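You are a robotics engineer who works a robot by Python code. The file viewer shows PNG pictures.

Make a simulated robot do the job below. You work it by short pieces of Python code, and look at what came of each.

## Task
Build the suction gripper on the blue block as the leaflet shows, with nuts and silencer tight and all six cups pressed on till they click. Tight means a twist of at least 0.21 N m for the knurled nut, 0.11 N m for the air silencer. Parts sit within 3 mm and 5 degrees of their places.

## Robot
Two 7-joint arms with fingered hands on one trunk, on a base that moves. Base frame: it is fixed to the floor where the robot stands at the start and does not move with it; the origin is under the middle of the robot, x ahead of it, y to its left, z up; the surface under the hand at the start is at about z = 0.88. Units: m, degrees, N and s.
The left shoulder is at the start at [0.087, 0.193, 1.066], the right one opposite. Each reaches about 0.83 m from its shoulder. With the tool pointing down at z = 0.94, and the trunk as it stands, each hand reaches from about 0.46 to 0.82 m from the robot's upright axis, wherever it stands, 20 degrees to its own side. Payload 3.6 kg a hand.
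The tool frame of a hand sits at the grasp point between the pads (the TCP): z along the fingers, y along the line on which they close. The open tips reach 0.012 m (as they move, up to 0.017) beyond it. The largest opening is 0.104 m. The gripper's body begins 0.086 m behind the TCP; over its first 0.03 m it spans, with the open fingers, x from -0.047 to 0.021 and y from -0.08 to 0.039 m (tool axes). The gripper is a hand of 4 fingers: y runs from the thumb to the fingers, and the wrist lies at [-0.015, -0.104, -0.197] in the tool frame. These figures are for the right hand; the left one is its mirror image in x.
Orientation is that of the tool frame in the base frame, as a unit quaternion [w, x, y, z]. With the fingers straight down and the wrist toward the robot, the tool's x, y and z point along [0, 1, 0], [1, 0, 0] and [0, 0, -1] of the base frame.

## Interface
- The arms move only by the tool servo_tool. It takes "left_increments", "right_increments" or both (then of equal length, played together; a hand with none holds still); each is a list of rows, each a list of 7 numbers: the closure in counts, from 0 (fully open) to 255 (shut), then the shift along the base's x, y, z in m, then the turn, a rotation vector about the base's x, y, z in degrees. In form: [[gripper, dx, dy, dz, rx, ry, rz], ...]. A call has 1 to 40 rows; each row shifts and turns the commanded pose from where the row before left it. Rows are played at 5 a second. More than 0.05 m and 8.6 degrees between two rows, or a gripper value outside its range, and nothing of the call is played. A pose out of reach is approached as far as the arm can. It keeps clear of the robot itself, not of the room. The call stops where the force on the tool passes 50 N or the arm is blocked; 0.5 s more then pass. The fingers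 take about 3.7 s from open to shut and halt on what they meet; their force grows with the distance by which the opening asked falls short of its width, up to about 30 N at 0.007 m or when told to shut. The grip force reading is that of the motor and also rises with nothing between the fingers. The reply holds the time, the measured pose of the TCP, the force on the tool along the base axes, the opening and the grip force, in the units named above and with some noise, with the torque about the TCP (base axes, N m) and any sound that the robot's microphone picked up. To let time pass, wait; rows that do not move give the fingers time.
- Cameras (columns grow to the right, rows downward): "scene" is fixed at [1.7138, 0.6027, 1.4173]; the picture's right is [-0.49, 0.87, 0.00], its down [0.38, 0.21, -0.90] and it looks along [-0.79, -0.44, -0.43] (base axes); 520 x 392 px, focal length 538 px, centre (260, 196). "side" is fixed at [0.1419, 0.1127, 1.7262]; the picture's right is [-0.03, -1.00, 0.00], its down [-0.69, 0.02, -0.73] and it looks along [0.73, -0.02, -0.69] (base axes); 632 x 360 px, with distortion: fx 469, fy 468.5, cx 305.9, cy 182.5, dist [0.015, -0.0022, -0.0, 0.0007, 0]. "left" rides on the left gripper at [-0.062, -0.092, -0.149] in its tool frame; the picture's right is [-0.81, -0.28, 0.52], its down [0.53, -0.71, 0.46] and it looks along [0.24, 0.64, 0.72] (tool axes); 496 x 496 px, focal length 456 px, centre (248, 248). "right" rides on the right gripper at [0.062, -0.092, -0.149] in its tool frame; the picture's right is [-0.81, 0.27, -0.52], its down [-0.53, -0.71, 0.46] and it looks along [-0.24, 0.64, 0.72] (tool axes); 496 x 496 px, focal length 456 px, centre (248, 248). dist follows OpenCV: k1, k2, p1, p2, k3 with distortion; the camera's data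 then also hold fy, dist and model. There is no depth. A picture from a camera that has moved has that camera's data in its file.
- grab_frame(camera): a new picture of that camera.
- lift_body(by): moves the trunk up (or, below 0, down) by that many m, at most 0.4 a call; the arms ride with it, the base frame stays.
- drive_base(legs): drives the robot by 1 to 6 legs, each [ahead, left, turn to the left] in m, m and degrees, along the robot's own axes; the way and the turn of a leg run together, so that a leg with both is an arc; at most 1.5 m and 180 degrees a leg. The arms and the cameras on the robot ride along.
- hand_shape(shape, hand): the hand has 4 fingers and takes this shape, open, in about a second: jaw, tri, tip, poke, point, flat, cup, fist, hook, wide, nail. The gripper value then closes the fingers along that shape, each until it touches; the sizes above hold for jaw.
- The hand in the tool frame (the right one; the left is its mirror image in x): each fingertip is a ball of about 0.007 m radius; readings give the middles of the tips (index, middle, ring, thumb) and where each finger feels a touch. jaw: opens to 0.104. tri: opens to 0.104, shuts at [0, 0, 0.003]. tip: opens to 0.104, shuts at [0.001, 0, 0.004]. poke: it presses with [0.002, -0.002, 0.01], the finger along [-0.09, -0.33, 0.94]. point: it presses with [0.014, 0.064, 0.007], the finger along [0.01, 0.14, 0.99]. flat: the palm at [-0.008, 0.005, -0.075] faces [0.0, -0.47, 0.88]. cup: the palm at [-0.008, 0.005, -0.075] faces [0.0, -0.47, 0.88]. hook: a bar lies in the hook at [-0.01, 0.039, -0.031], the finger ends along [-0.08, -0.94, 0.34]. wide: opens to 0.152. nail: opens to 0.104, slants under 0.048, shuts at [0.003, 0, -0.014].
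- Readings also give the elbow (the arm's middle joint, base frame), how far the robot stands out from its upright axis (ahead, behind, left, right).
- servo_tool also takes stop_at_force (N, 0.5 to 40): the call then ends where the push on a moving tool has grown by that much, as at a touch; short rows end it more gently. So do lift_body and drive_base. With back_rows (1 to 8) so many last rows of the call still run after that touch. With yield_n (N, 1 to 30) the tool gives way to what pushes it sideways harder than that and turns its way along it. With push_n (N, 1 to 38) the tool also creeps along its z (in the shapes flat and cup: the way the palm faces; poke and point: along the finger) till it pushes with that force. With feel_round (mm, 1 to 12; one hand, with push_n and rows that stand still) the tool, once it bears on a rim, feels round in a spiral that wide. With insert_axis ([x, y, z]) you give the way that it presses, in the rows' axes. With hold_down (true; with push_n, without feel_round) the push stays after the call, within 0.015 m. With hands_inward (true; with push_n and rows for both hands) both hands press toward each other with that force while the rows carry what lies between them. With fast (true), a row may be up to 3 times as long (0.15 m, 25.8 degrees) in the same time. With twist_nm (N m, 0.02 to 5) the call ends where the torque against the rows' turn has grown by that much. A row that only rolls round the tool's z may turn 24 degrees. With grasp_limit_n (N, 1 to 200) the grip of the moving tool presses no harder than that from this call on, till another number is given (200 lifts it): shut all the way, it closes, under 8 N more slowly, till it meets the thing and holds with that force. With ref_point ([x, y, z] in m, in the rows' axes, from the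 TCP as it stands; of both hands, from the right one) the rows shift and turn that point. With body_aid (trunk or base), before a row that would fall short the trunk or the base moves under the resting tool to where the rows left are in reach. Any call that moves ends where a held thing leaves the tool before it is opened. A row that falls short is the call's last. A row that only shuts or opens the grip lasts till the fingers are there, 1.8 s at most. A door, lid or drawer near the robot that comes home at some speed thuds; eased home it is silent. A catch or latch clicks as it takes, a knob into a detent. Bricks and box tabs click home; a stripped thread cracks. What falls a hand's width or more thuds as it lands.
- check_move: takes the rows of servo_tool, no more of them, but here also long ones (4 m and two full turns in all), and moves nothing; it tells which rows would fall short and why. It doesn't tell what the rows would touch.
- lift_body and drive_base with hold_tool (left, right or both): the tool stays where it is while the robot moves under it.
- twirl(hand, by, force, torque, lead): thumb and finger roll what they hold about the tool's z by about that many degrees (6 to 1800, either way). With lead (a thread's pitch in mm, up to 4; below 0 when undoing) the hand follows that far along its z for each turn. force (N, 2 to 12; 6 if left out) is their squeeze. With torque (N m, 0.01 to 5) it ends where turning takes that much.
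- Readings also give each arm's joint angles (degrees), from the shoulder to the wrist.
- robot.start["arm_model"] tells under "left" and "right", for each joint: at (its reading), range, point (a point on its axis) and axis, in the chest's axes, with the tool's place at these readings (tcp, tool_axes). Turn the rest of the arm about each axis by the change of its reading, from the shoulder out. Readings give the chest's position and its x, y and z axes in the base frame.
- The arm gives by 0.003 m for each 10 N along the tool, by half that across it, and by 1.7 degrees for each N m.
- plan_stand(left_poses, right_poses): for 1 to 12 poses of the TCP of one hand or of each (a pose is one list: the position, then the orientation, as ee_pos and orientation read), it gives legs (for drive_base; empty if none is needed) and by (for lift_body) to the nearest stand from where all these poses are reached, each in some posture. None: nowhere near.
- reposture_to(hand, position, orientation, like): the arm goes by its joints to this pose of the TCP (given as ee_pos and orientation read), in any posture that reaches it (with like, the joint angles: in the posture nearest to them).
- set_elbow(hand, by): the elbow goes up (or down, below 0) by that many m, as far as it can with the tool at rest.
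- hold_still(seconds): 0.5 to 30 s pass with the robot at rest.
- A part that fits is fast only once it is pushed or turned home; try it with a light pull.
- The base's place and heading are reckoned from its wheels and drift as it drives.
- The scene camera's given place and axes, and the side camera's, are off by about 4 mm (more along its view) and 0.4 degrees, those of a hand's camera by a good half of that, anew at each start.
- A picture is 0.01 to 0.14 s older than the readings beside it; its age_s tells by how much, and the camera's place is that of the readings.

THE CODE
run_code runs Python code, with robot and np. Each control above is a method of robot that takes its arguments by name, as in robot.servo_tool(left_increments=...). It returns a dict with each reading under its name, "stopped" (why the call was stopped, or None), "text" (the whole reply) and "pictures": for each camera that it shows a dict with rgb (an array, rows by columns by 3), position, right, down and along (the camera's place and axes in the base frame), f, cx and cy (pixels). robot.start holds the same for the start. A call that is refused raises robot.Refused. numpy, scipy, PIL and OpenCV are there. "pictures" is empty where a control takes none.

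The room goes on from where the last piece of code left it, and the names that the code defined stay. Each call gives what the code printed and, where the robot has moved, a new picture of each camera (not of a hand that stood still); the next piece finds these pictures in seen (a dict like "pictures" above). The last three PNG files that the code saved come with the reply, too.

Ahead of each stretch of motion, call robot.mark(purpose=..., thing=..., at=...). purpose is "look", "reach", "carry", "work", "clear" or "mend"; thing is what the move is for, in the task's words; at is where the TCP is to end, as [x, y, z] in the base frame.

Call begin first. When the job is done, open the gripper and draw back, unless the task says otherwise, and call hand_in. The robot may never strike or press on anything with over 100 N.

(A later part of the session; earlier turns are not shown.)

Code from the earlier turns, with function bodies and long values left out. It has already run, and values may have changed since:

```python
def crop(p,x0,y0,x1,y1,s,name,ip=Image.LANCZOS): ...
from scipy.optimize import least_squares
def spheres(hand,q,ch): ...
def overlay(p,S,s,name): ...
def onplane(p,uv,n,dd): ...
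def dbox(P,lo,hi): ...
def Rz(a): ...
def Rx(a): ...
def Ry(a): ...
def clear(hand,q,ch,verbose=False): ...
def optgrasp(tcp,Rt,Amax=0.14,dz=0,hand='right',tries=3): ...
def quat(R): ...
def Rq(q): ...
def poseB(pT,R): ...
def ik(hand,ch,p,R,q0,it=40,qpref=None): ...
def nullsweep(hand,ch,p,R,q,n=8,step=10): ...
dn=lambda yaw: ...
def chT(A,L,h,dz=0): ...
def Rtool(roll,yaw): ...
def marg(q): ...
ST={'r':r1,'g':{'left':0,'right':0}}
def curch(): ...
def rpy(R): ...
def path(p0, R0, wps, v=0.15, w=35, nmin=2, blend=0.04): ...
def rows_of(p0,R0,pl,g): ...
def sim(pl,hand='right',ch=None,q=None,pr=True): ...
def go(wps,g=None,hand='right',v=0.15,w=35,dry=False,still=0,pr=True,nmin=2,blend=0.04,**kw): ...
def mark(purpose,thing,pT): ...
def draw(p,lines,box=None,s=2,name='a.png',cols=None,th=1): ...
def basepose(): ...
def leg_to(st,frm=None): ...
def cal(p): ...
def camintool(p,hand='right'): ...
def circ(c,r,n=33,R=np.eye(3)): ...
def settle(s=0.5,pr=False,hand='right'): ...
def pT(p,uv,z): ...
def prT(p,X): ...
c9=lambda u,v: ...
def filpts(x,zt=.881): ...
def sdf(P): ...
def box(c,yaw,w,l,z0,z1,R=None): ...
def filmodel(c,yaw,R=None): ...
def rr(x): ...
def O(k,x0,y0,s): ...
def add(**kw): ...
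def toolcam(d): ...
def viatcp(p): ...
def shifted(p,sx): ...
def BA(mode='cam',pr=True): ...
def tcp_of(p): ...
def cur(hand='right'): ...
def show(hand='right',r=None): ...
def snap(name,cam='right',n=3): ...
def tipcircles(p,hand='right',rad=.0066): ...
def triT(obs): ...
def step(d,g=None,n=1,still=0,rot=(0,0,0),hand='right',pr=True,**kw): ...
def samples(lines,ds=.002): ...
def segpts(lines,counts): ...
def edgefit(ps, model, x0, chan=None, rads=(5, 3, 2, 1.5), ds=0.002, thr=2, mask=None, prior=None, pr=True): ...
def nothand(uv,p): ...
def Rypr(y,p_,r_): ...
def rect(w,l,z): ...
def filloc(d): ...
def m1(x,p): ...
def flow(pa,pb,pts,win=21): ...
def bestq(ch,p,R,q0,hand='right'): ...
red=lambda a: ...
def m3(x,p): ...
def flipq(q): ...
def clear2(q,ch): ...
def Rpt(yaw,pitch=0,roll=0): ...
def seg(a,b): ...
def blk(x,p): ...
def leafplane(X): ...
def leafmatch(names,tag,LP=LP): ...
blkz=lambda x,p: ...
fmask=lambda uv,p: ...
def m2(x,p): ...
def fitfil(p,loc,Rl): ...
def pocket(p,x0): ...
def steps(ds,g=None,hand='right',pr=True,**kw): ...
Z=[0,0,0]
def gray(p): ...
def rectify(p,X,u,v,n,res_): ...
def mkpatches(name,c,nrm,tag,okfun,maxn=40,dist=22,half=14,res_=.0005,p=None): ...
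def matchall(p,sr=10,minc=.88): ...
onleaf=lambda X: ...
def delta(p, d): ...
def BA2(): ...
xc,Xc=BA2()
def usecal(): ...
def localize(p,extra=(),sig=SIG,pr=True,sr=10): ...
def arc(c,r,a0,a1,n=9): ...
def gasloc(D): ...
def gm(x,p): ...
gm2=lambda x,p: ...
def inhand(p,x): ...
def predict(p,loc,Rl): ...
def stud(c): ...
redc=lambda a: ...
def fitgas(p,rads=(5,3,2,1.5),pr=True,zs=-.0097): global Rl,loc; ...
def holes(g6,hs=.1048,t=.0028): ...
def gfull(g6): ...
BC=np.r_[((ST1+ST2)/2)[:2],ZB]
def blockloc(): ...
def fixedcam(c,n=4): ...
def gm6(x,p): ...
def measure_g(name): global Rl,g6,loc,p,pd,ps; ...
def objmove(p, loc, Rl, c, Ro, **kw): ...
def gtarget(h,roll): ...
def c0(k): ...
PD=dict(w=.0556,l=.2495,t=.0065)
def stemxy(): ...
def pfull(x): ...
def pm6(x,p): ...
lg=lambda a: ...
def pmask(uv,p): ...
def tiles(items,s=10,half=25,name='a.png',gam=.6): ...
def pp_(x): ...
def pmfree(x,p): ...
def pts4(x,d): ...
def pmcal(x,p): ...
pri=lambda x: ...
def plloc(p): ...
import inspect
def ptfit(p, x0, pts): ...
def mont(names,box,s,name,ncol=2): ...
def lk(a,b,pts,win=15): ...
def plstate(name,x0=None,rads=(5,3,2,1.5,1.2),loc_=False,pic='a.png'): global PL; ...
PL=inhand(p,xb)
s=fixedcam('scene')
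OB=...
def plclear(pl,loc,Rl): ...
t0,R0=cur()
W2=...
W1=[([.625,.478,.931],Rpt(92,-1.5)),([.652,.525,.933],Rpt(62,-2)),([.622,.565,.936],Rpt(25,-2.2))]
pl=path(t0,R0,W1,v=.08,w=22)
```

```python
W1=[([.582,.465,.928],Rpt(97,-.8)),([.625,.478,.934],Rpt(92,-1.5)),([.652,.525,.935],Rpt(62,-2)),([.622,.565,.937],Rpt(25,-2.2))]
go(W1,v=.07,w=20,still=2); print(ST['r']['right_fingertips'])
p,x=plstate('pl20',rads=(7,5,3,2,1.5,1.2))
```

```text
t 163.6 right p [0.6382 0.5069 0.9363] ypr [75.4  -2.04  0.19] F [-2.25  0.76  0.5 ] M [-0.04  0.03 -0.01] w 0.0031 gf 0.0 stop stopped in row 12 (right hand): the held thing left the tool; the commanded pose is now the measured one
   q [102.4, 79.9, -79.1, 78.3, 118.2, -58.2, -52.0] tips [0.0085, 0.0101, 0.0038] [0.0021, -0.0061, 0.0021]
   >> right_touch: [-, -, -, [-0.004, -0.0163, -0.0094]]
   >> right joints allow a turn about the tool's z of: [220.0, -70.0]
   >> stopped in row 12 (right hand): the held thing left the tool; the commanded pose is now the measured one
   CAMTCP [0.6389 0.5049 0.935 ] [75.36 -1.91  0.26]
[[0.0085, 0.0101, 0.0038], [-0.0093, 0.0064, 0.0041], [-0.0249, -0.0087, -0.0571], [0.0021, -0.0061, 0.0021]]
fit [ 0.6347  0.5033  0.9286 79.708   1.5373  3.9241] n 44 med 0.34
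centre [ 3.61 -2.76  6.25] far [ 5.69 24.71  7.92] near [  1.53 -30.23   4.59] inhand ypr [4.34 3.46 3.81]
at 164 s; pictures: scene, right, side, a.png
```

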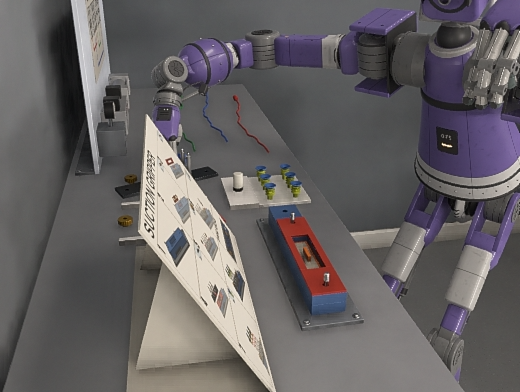

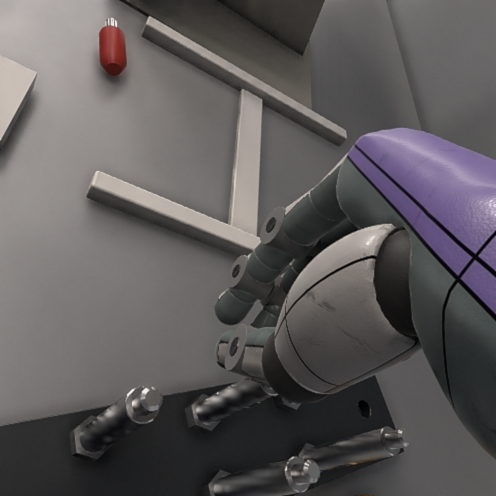

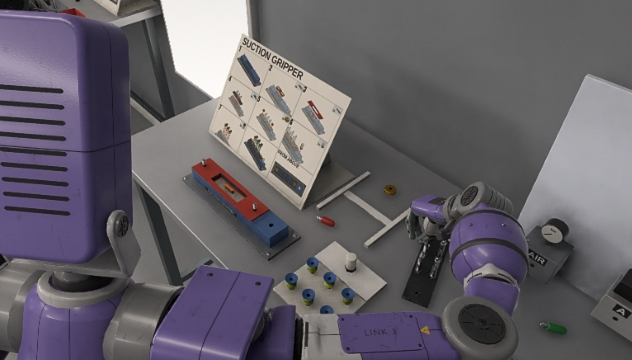

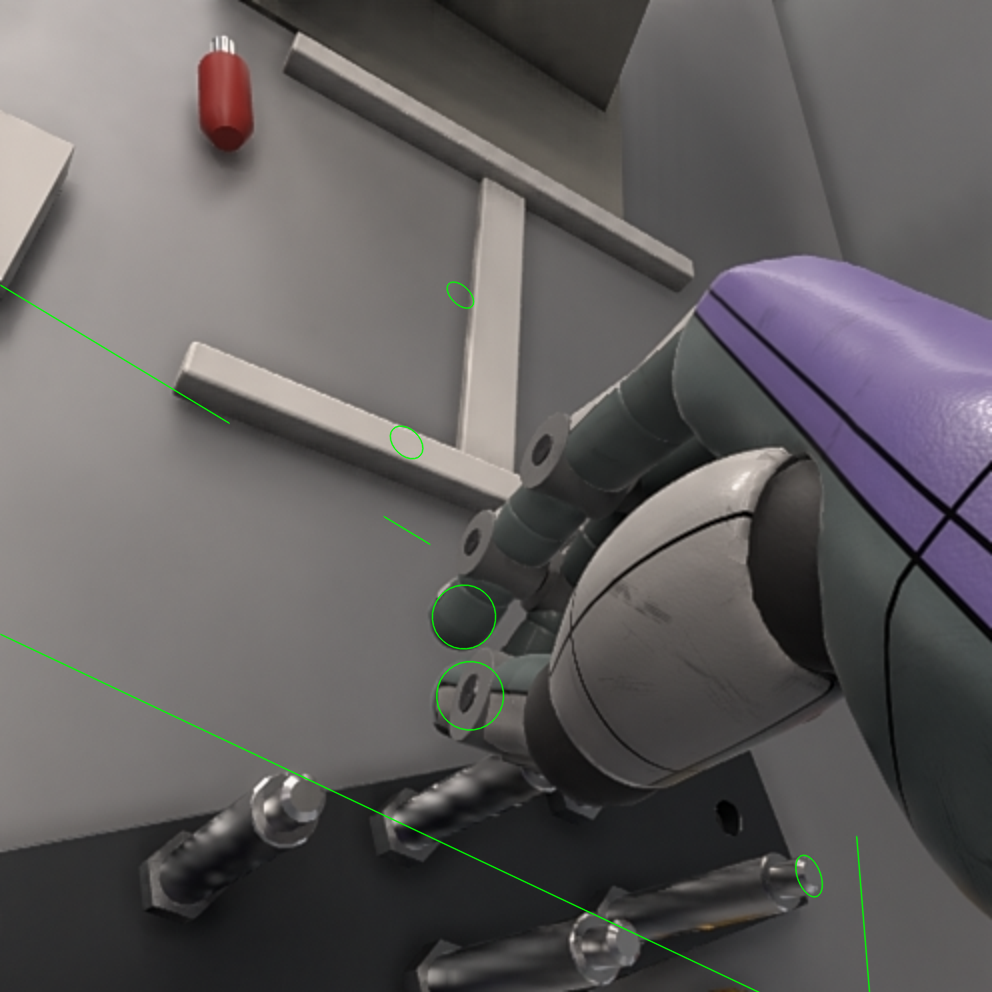

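```python
x0=np.array([.64,.47,.888,108,0,0])
def ptfit(p,x0,pts,sp=(.02,.02,.002,20,2,2)):
    s=least_squares(lambda x:np.r_[np.concatenate([prT(p,(x[:3]+Rypr(*x[3:6])@np.array(l))[None])[0]-np.array(u) for l,u in pts]),(x-x0)/np.array(sp)],x0,x_scale=[.001]*3+[1]*3)
    print('ptfit',s.x,s.fun[:-6].round(1)); return s.x
sx,sy,sh=PD['sx'],PD['sy'],PD['sh']
x=ptfit(p,x0,[([sx,sy,sh],(152.5,399)),([-sx,0,sh],(312,471.5)),([-sx,-sy,sh],(405,439)),([0,-.1048,0],(364.5,408.5))])
s=fixedcam('scene'); d=fixedcam('side')
def pl_lines(x):
    w,l=PD['w'],PD['l']; R=Rypr(*x[3:6])
    L=[np.array([[a*w/2,b*l/2,0] for a,b in[(1,1),(1,-1),(-1,-1),(-1,1),(1,1)]])]+[np.array([[a,b,0],[a,b,sh]]) for a in(sx,-sx) for b in(sy,0,-sy)]+[circ([0,b,0],.0047,25) for b in(.1048,-.1048)]
    return [x[:3]+l_@R.T for l_ in L]
draw(p,pl_lines(x)+[circ([.7393,.4483,.8936],.015)],None,2,'a.png'); draw(s,pl_lines(x)+[circ([.7393,.4483,.8936],.015)],(90,110,270,240),6,'b.png'); draw(d,pl_lines(x),(340,160,560,340),5,'c.png')
```

```text
ptfit [  0.65     0.4707   0.8863 111.1331  -0.6534  -0.0423] [-0.1 -0.3  0.   0.6  0.2 -0.5 -0.1  0.1]
at 164 s; pictures: a.png, b.png, c.png
```

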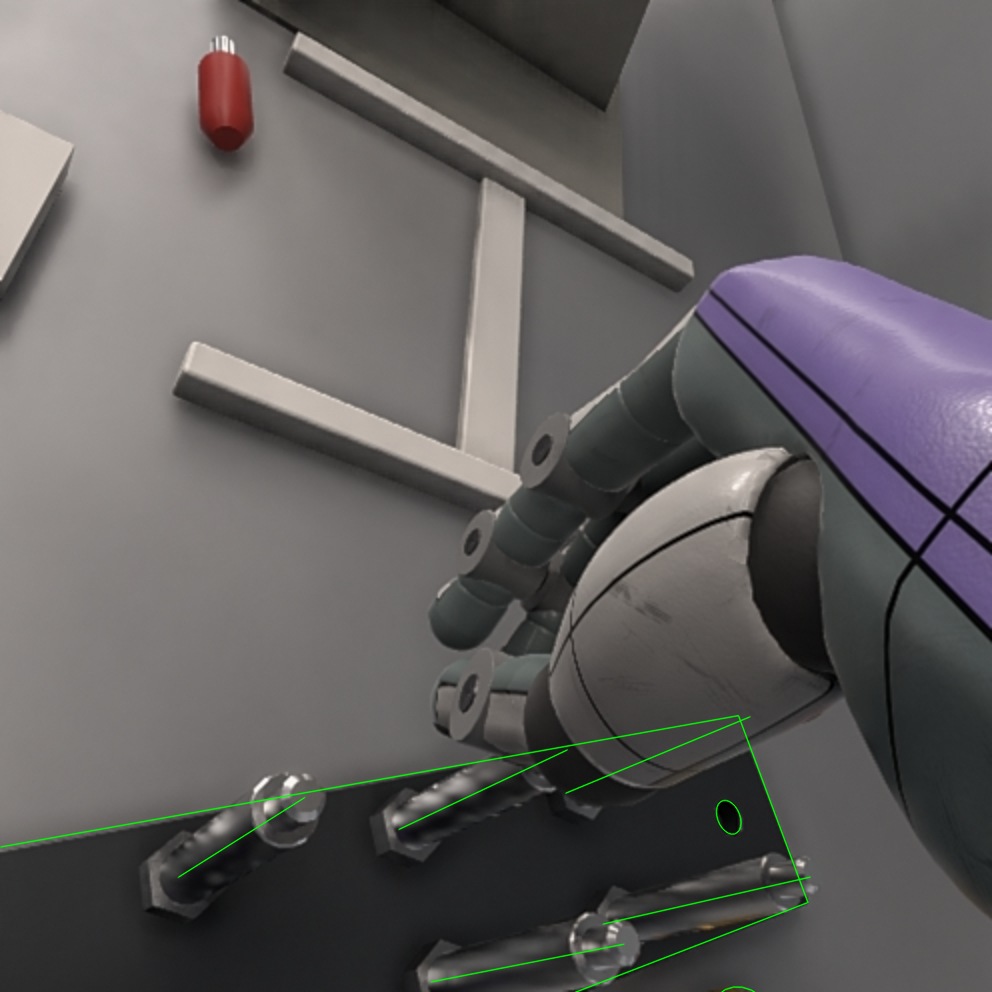

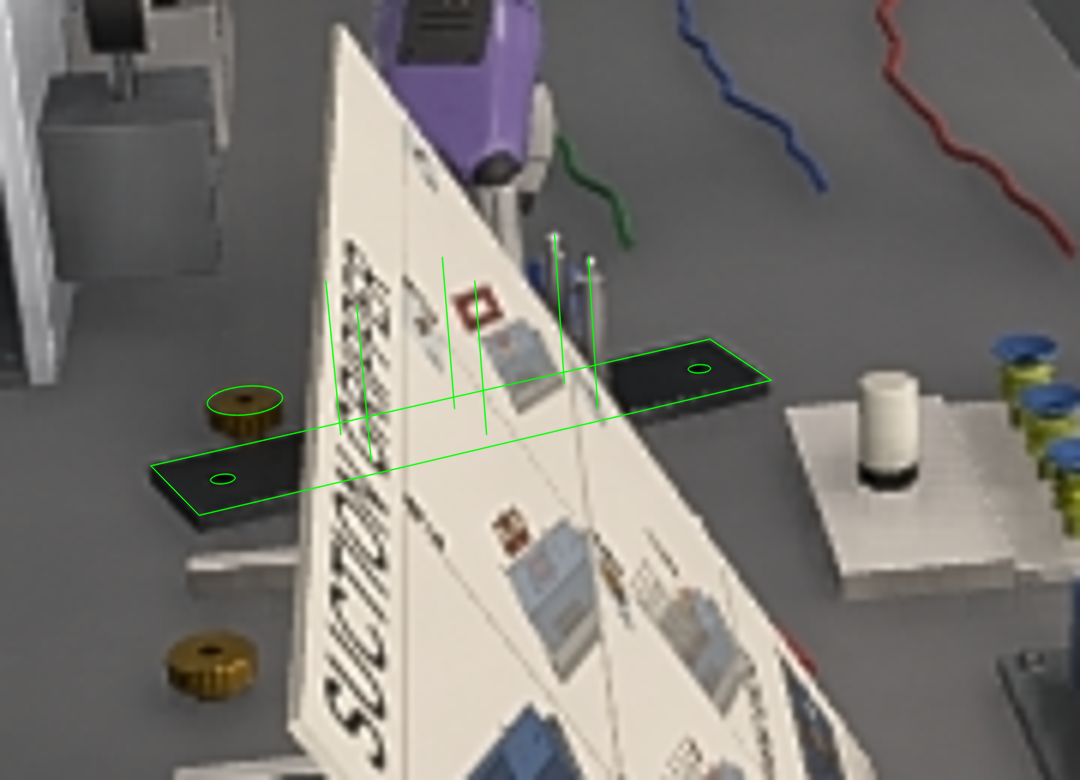

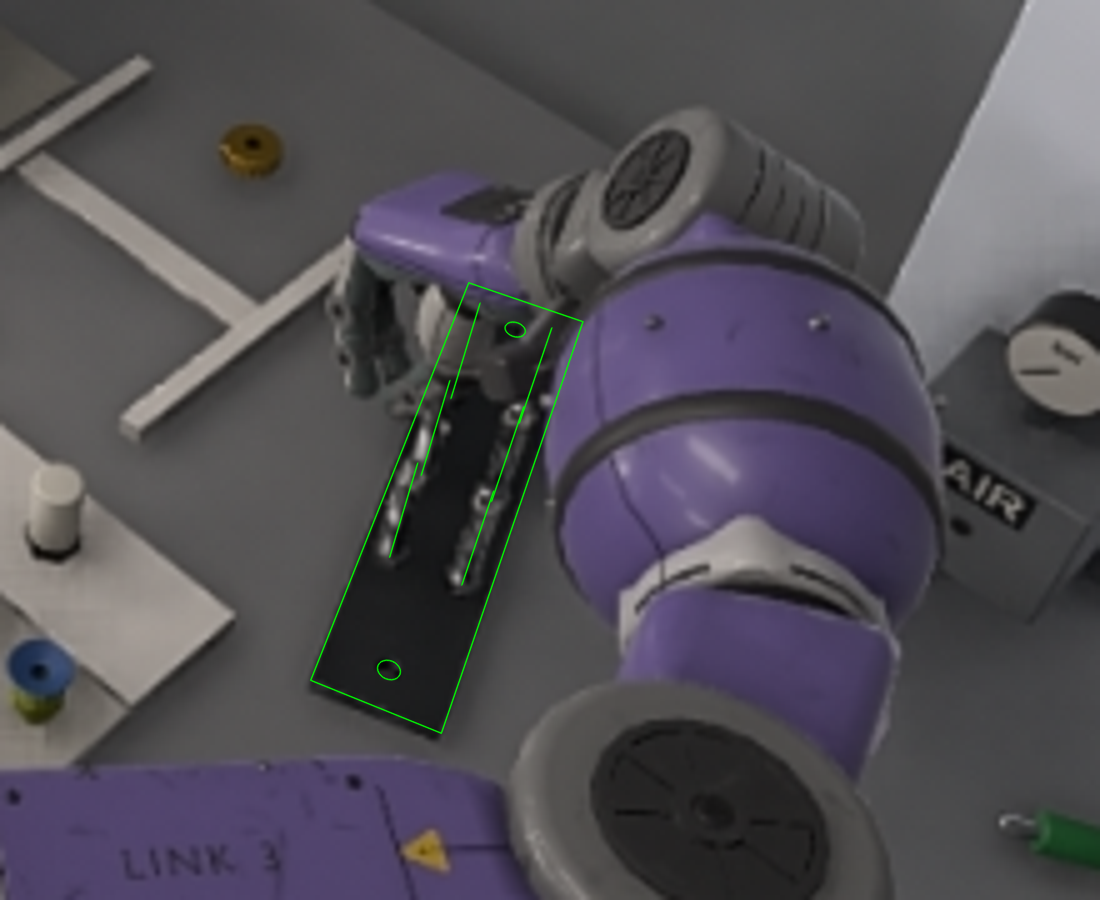

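```python
x6=x.copy()
print({k:v for k,v in Xc.items() if 'r' in k[:1] or 'H' in k or 'bar' in k})
for uv in [(97,171),(90.5,186),(149.5,16),(145,29),(347,133.5),(241.5,89),(262,99.5),(231,226),(257,237)]: print(uv,pT(p,uv,.891))
print(pT(p,(87,196.5),.880),pT(p,(142.5,36),.880))
def rackm(x,p):
    a,l,yaw,zt,hw,hl,sp,cw=x; R=Rz(yaw); c=np.array([a,l,0])
    L=[]
    for s_ in(-1,1):
        e=hl if (s_==1 or p['cam']!='right') else .008
        if p['cam']=='side' and s_==-1: e=.04
        L+=[seg([-hl,s_*sp+hw,zt],[e,s_*sp+hw,zt]),seg([-hl,s_*sp-hw,zt],[e,s_*sp-hw,zt]),seg([-hl,s_*sp-hw,zt],[-hl,s_*sp+hw,zt])]
        if p['cam']=='right': L+=[seg([-hl,s_*sp-hw,.880],[e,s_*sp-hw,.880])]
    L+=[seg([k*cw,-sp+hw+.004,zt],[k*cw,sp-hw-.004,zt]) for k in(1,-1)]+[seg([hl,sp-hw,zt],[hl,sp+hw,zt])]
    return [c+np.asarray(l_)@R.T for l_ in L]
xr=edgefit([p],rackm,[.665,.67,0,.890,.005,.09,.08,.006],chan=lg,mask=pmask,rads=(12,9,6,4,3,2,1.5))
draw(p,rackm(xr,p),(60,0,380,280),3.5,'a.png'); draw(d,rackm(xr,d),(300,160,440,260),7,'b.png')
```

```text
{}
(97, 171) [0.5687 0.5951 0.891 ]
(90.5, 186) [0.5681 0.584  0.891 ]
(149.5, 16) [0.5687 0.7541 0.891 ]
(145, 29) [0.5686 0.7361 0.891 ]
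(347, 133.5) [0.756  0.7489 0.891 ]
(241.5, 89) [0.6484 0.7291 0.891 ]
(262, 99.5) [0.667  0.7302 0.891 ]
(231, 226) [0.6497 0.5953 0.891 ]
(257, 237) [0.668 0.595 0.891]
[0.5689 0.5855 0.88  ] [0.5694 0.7442 0.88  ]
fit [ 0.668   0.669  -0.2066  0.8906  0.0059  0.0875  0.079  -0.    ] n 522 med 0.13
at 164 s; pictures: a.png, b.png
```

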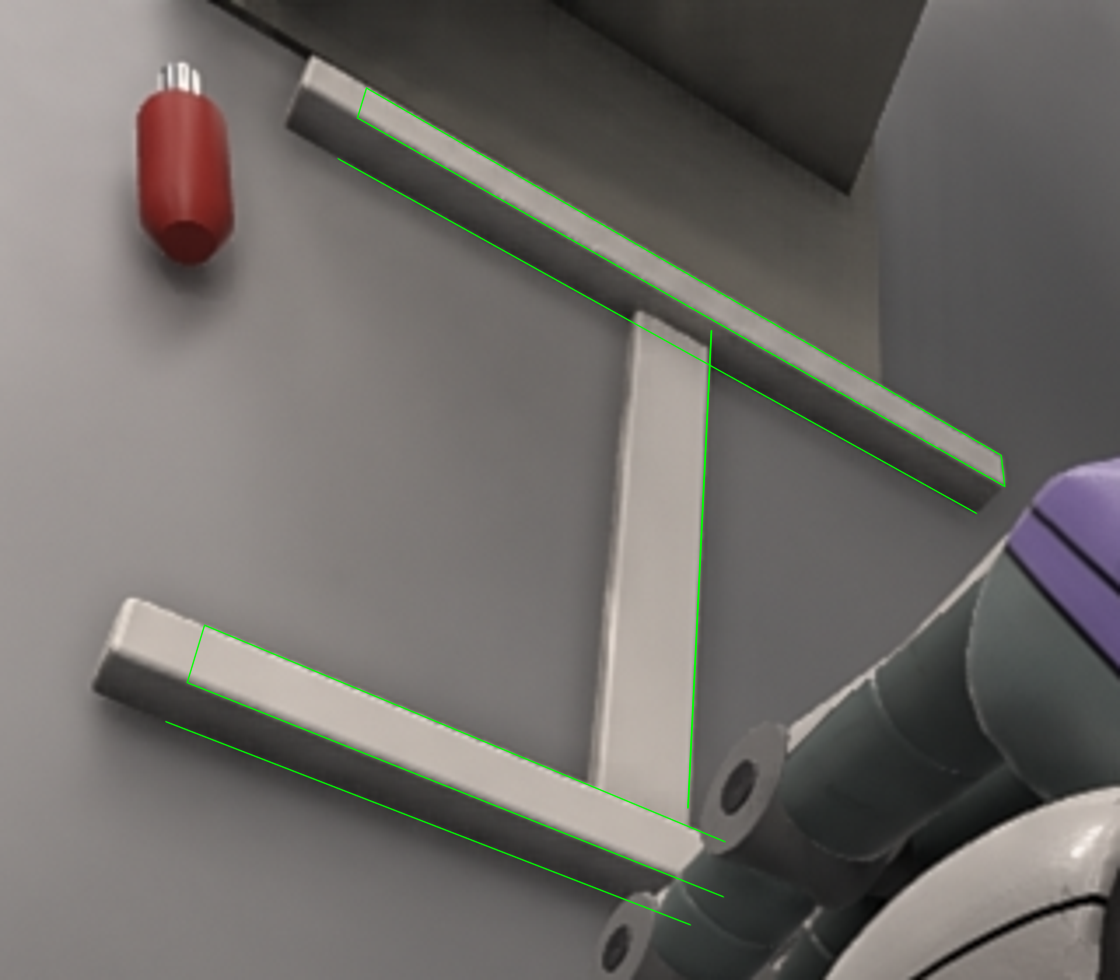

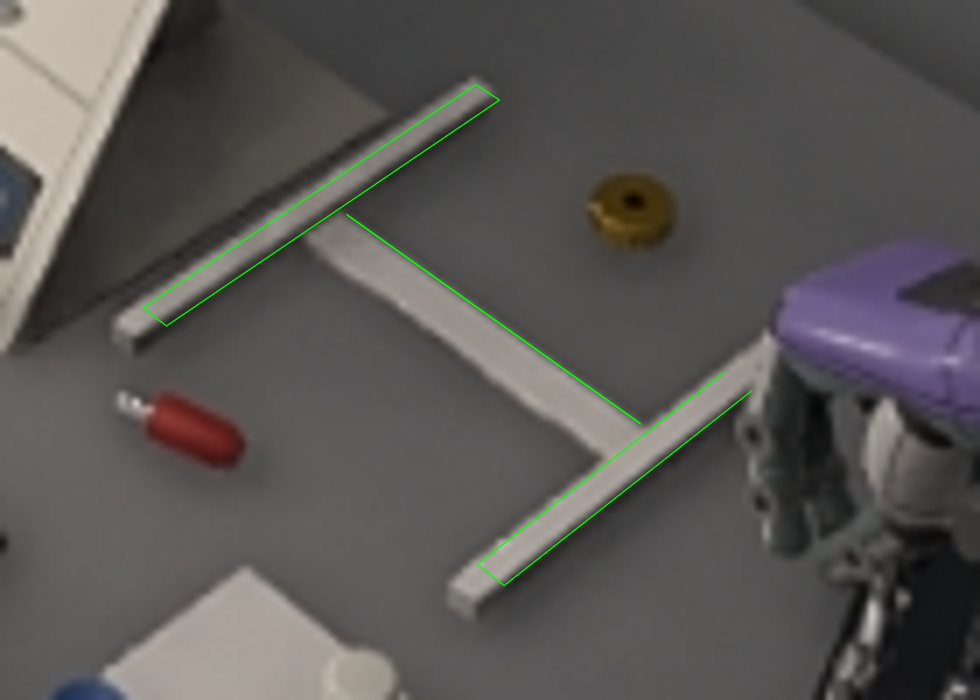

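```python
ch=curch(); q0=np.array(ST['r']['right_joint angles'])
for c,yaw in [((.65,.471),111),((.652,.59),115),((.70,.59),90),((.705,.59),100),((.71,.59),111),((.70,.59),80),((.662,.669),135),((.662,.669),45),((.662,.65),0)]:
    q,e=ik('right',ch,np.r_[c,.892],Rpt(yaw),q0,it=100); print(c,yaw,round(e,4),q.round(),round(marg(q)),clear('right',q,ch,2))
print(ST['r']['text'])
```

```text
(0.65, 0.471) 111 0.0 [ 102.   62.  -79.   41.  124.  -88. -101.] 27 [('air', 'wrist', -0.002), ('stems', 'palm', 0.012)]
(0.652, 0.59) 115 0.0 [105.  49. -79.  38. 121. -86. -95.] 29 [('table', 'palm', 0.053), ('table', 'palm', 0.066)]
(0.7, 0.59) 90 0.0 [105.  49. -78.  34. 120. -73. -78.] 32 [('table', 'palm', 0.053), ('table', 'palm', 0.066)]
(0.705, 0.59) 100 0.011 [106.  41. -75.  18. 118. -83. -92.] 16 [('table', 'palm', 0.055), ('table', 'palm', 0.068)]
(0.71, 0.59) 111 0.0313 [ 107.   40.  -75.   19.  117.  -89. -100.] 17 [('table', 'palm', 0.061), ('table', 'palm', 0.074)]
(0.7, 0.59) 80 0.0 [103.  55. -79.  48. 117. -63. -63.] 46 [('table', 'palm', 0.053), ('table', 'palm', 0.066)]
(0.662, 0.669) 135 0.0282 [ 108.   33.  -79.   24.  117.  -95. -109.] 20 [('table', 'palm', 0.061), ('leaf', 'palm', 0.065)]
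(0.662, 0.669) 45 0.0 [107.  59. -89.  82.  74. -45.  19.] 58 [('table', 'palm', 0.053), ('table', 'palm', 0.066)]
(0.662, 0.65) 0 0.0001 [105.  55. -86.  89.  46. -72.  77.] 43 [('table', 'palm', 0.053), ('leaf', 'cam', 0.066)]
t: 163.6
left_ee_pos: [0.9809, 0.5305, 1.2471]
left_orientation: [0.0, 0.787, 0.617, 0.001]
left_force: [-0.9, -0.8, -0.2]
left_wrist_torque: [-0.01, -0.01, 0.02]
left_width: 0.1039
left_grasp_force: 0.1
left_shape: jaw
left_fingertips: [[-0.007, 0.058, 0.0024], [0.0112, 0.059, 0.0046], [0.028, 0.0598, 0.0], [0.0, -0.0596, 0.002]]
left_joint angles: [123.0, 45.2, -41.1, 94.8, 68.1, -115.0, 35.1]
left_elbow: [0.7995, 0.7266, 1.2145]
right_ee_pos: [0.8012, -0.1491, 0.9363]
right_orientation: [0.008, 0.527, 0.85, 0.016]
right_force: [-0.9, 2.2, 0.5]
right_wrist_torque: [-0.01, 0.05, -0.01]
right_width: 0.0031
right_grasp_force: 0.0
right_shape: tri
right_fingertips: [[0.0085, 0.0101, 0.0038], [-0.0093, 0.0064, 0.0041], [-0.0249, -0.0087, -0.0571], [0.0021, -0.0061, 0.0021]]
right_touch: [-, -, -, [-0.004, -0.0163, -0.0094]]
right_joint angles: [102.4, 79.9, -79.1, 78.3, 118.2, -58.2, -52.0]
right_elbow: [0.4378, -0.109, 1.1545]
right joints allow a turn about the tool's z of: [220.0, -70.0]
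trunk travel left (down, up): [-0.405, 0.132]
robot x, y, heading: [0.4145, 0.4097, -14.0]
stands out: [0.599, 0.26, 0.479, 0.612]
chest position: [0.4629, 0.3957, 1.1805]
chest axes: [[0.8582, -0.2121, -0.4675], [0.2399, 0.9708, -0.0002], [0.4539, -0.112, 0.884]]
stopped in row 12 (right hand): the held thing left the tool; the commanded pose is now the measured one
at 164 s; pictures: none, as the robot has not moved
```

```python
for n in ['OBS','OBST','BOX','BOXES']:
    if n in globals(): print(n,globals()[n])
print(pT(s,(220/6+90,272/6+110),.88),pT(s,(60/6+90,280/6+110),.88))
crop(s,70,60,200,180,7,'a.png'); crop(d,480,190,632,340,6,'b.png')
```

```text
[0.754  0.2628 0.88  ] [0.8253 0.2594 0.88  ]
(obs)
at 164 s; pictures: a.png, b.png
```

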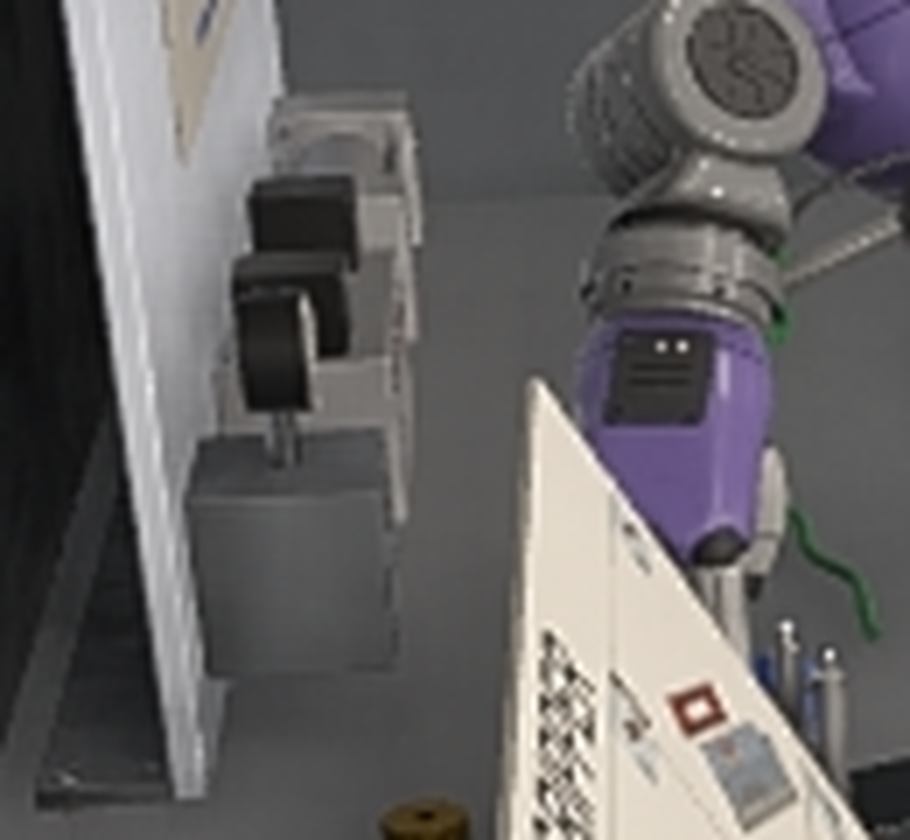

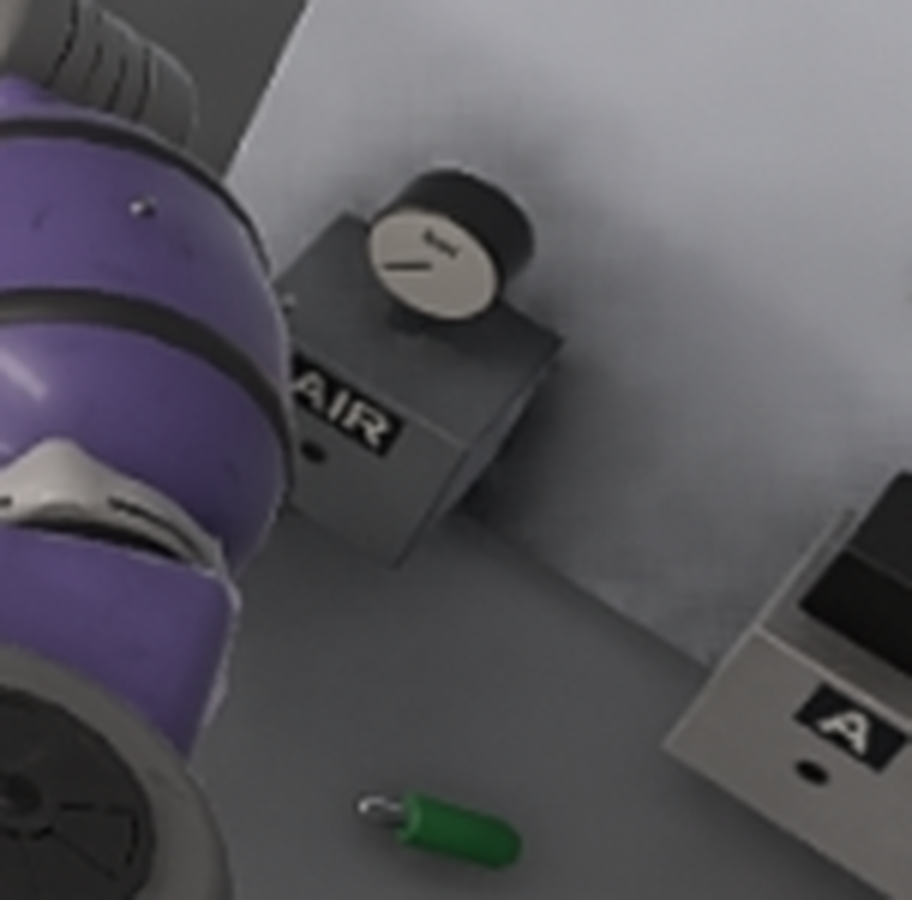

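```python
print(triT([(s,(70+305/7,60+345/7)),(d,(480+433/6,190+262/6))]))
print(triT([(s,(70+188/7,60+502/7)),(d,(480+345/6,190+212/6))]))
print('panel foot',pT(s,(70+205/7,60+797/7),.88))
q,e=ik('right',ch,np.r_[.65,.471,.892],Rpt(111),q0,it=100)
for a in spheres('right',q,ch): print(a[2],np.round(a[0],3),a[1])
```

```text
(array([0.7797, 0.2981, 1.0184]), [[1.1, 1.0], [1.4, -1.4]])
(array([0.8247, 0.3373, 0.9744]), [[0.8, 0.7], [0.8, -0.8]])
panel foot [0.8196 0.3823 0.88  ]
wrist [0.699 0.395 1.101] 0.05
wrist [0.703 0.363 1.077] 0.05
fore [0.653 0.368 1.096] 0.06
fore [0.615 0.359 1.101] 0.073
fore [0.576 0.349 1.107] 0.075
fore [0.537 0.34  1.112] 0.066
fore [0.479 0.327 1.12 ] 0.055
elbow [0.413 0.342 1.105] 0.058
elbow [0.42  0.342 1.154] 0.058
upper [0.202 0.432 1.161] 0.065
upper [0.274 0.402 1.15 ] 0.065
upper [0.345 0.372 1.14 ] 0.065
flange [0.689 0.411 1.044] 0.042
flange [0.682 0.43  1.017] 0.04
palm [0.67  0.452 0.987] 0.04
palm [0.659 0.48  0.97 ] 0.036
cam [0.626 0.355 1.05 ] 0.02
cam [0.645 0.373 1.042] 0.012
at 164 s; pictures: none, as the robot has not moved
```

```python
Rg=Rpt(111,-.6); c=x6[:2].copy()
mark('mend','stem plate',[c[0],c[1],0.892])
t,R=cur()
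steps([[-.002,.003,.003],[-.001,.002,.013],[0,0,.016]],g=[255,240,215],pr=False,grasp_limit_n=20)
t,R=cur(); pl=path(t,R,[(np.r_[c,.972],Rg)],v=.05,w=28); print(len(pl))
go([(np.r_[c,.972],Rg)],g=88,v=.05,w=25,still=1)
p=snap('pl21'); x=edgefit([p],pm6,x6,chan=lg,mask=pmask,rads=(7,5,3,2,1.5),prior=lambda x:np.r_[(x[2]-.8875)/.001,x[4]/.3,x[5]/.3])
draw(p,pm6(x,p)+tipcircles(p),None,2,'a.png')
```

```text
9
t 167.3 right p [0.6484 0.4732 0.9731] ypr [110.98  -0.83  -0.03] F [-0.08 -0.86  0.  ] M [ 0.02 -0.03  0.  ] w 0.0708 gf 0.2 stop None
   q [108.9, 64.2, -72.5, 44.3, 118.4, -97.0, -93.0] tips [0.0086, 0.0406, 0.0041] [0.0004, -0.0416, 0.003]
   >> right joints allow a turn about the tool's z of: [250.0, -20.0]
   CAMTCP [0.6488 0.4731 0.9719] [110.88  -0.9    0.05]
fit [  0.6516   0.4764   0.8784 110.1624   0.1024  -1.8254] n 170 med 0.34
at 167 s; pictures: scene, right, side, a.png
```

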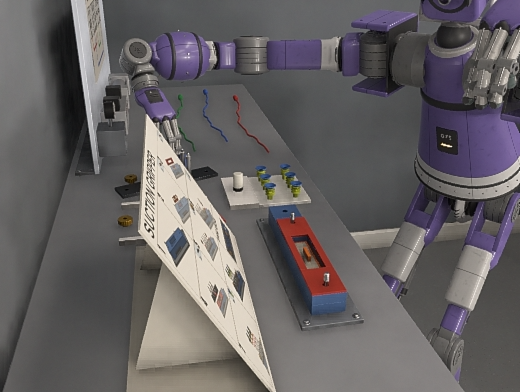

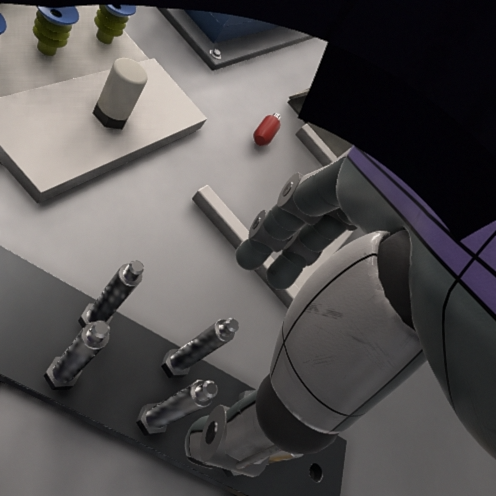

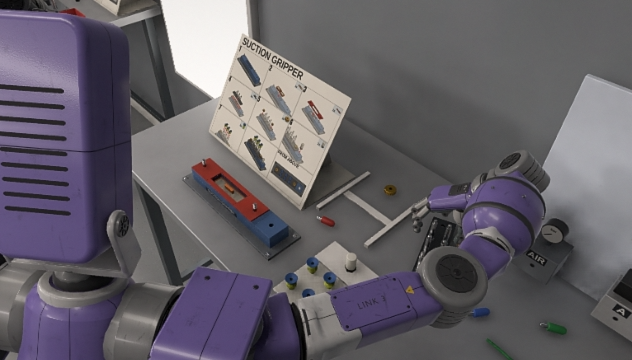

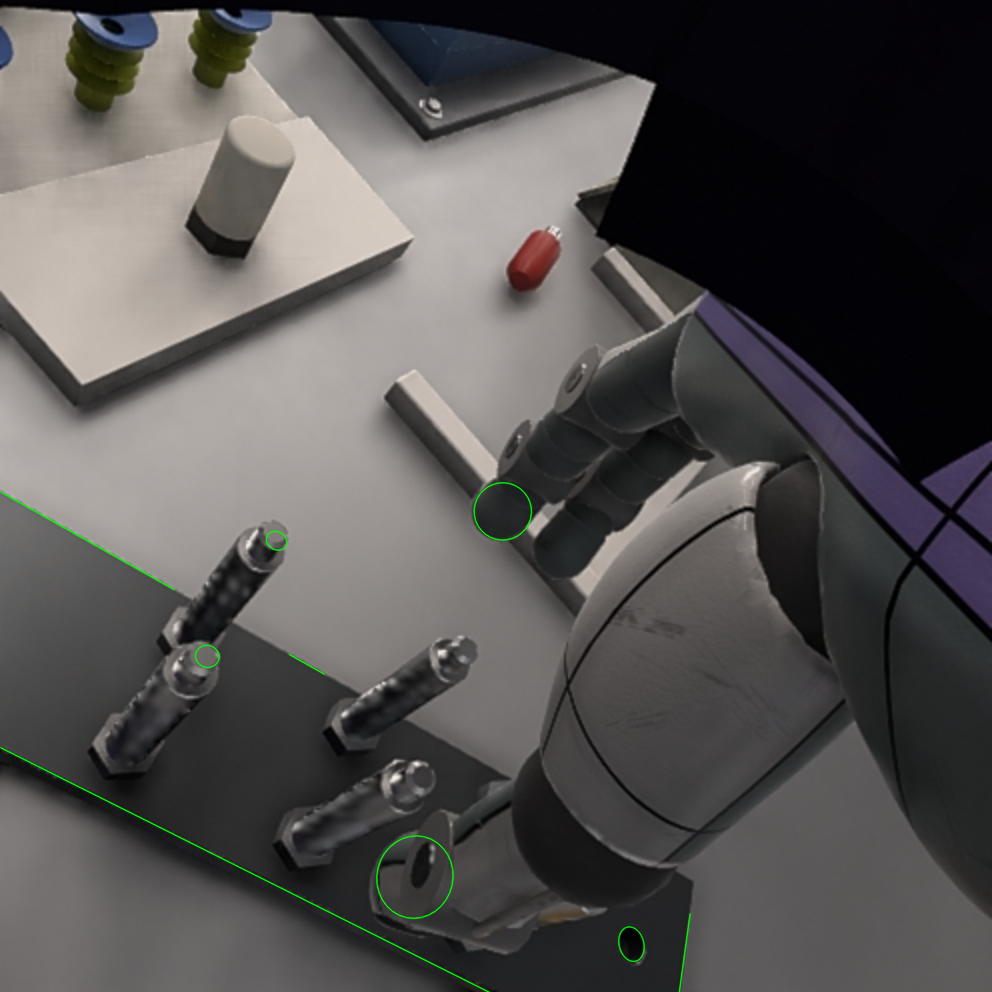

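```python
x=ptfit(p,x6,[([sx,sy,sh],(137.5,265.5)),([-sx,sy,sh],(102.5,326)),([sx,0,sh],(232,325)),([-sx,0,sh],(209.5,389)),([0,-.1048,0],(315.5,472))])
x=edgefit([p],pm6,x,chan=lg,mask=pmask,rads=(2,1.5),prior=lambda x:np.r_[(x[2]-.8875)/.001,x[4]/.3,x[5]/.3])
x6=x.copy(); c=x6[:2].copy(); Rg=Rpt(x6[3],-.4)
assert np.linalg.norm(c-[.65,.4707])<.005
go([(np.r_[c,.93],Rg),(np.r_[c,.900],Rg)],v=.07)
p=snap('pl22'); x=edgefit([p],pm6,x6,chan=lg,mask=pmask,rads=(7,5,3,2,1.5),prior=lambda x:np.r_[(x[2]-.8875)/.0005,x[4]/.1,x[5]/.1])
print(inhand(p,x)[0]); draw(p,pm6(x,p)+tipcircles(p),None,2,'a.png')
```

```text
ptfit [  0.6491   0.4726   0.886  110.4051  -1.0306  -0.0668] [ 0.8  0.4 -1.   1.2  1.2 -1.  -0.3 -1.1 -0.5  0.5]
fit [  0.6492   0.4726   0.8868 110.5037  -1.5067   0.0262] n 136 med 0.35
t 169.1 right p [0.6505 0.4724 0.9004] ypr [110.51  -0.14  -0.08] F [ 0.72 -0.09  0.  ] M [ 0.02 -0.01 -0.04] w 0.0708 gf 0.0 stop None
   q [101.8, 62.5, -76.5, 41.8, 122.6, -89.2, -99.0] tips [0.0086, 0.0406, 0.0041] [0.0004, -0.0416, 0.003]
   >> right joints allow a turn about the tool's z of: [250.0, -10.0]
   CAMTCP [0.6511 0.4723 0.9007] [110.37  -0.18  -0.03]
fit [  0.6507   0.4732   0.8855 109.9091  -1.358   -0.6364] n 130 med 0.39
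[0.0001 0.001  0.0152]
at 169 s; pictures: scene, right, side, a.png
```

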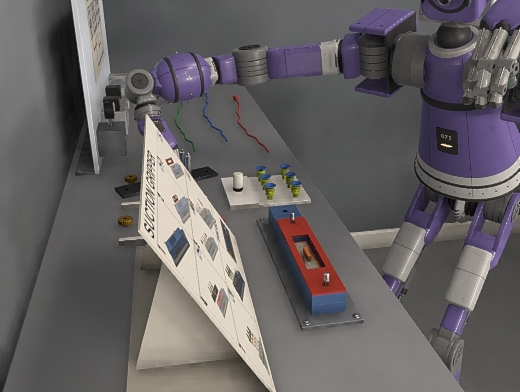

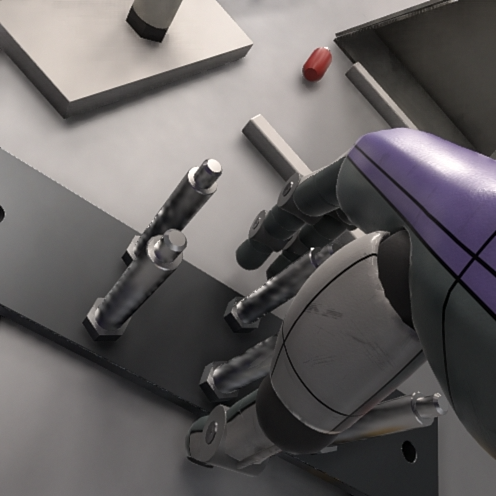

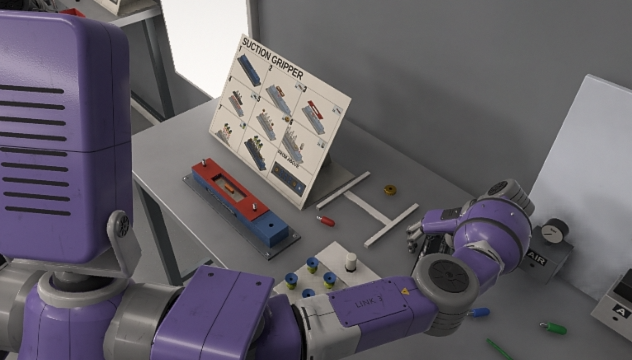

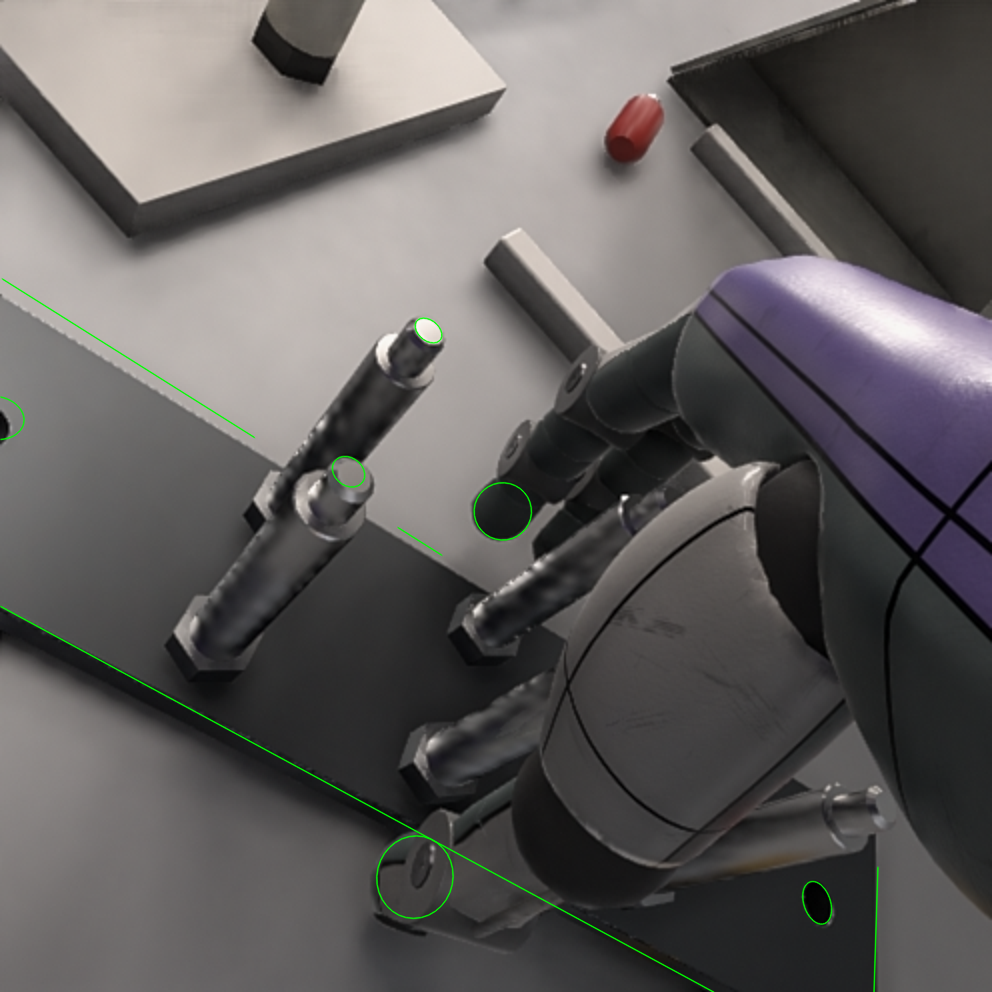

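```python
x=ptfit(p,x6,[([sx,sy,sh],(214,165.5)),([-sx,sy,sh],(174.5,237.5)),([0,-.1048,0],(408.5,451.5))])
x=edgefit([p],pm6,x,chan=lg,mask=pmask,rads=(4,3,2,1.5),prior=lambda x:np.r_[(x[2]-.8875)/.002,x[4]/.5,x[5]/.5])
PL=inhand(p,x); print(PL[0]); draw(p,pm6(x,p)+tipcircles(p),None,2,'b.png')
assert np.linalg.norm(PL[0][:2])<.004
t,R=cur(); d=R@np.array([PL[0][0]+.0003,PL[0][1]+.0003,0]); x6=x.copy()
steps([[d[0]*.6,d[1]*.6,-.003],[d[0]*.4,d[1]*.4,-.003],[0,0,-.0015],[0,0,-.001],[0,0,-.001],Z,Z],g=[96,104,112,112,112,112,112])
print(ST['r']['right_fingertips'])
p,x=plstate('pl23',x0=x6)
```

```text
ptfit [  0.6507   0.4718   0.8865 110.4214  -1.166   -0.2929] [ 0.  -0.1 -0.   0.1 -0.   0. ]
fit [  0.6513   0.4706   0.887  111.1591   0.0453  -0.1141] n 190 med 0.14
[ 0.0004 -0.0017  0.0137]
t 171.0 right p [0.6507 0.4697 0.8926] ypr [110.51  -0.03  -0.11] F [-0.18  0.13  2.27] M [-0.06 -0.02  0.  ] w 0.0582 gf 0.1 stop None
   q [100.6, 62.0, -76.3, 40.4, 122.7, -88.9, -100.4] tips [0.0082, 0.0359, 0.0044] [-0.0005, -0.0366, 0.0038]
   >> right_touch: [-, [-0.0126, 0.0351, 0.0119], -, [0.0044, -0.0407, 0.0117]]
   >> right joints allow a turn about the tool's z of: [250.0, -10.0]
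   CAMTCP [0.6514 0.4706 0.8917] [110.48  -0.07   0.02]
[[0.0082, 0.0359, 0.0044], [-0.0092, 0.0365, 0.0039], [-0.025, -0.0065, -0.0554], [-0.0005, -0.0366, 0.0038]]
fit [  0.6512   0.4711   0.8872 111.2332   0.1177  -0.0568] n 207 med 0.18
centre [0.01 0.53 4.49] far [ 0.38 28.13  4.59] near [ -0.35 -27.07   4.4 ] inhand ypr [ 0.76  0.19 -0.07]
at 171 s; pictures: scene, right, side, b.png, a.png
```

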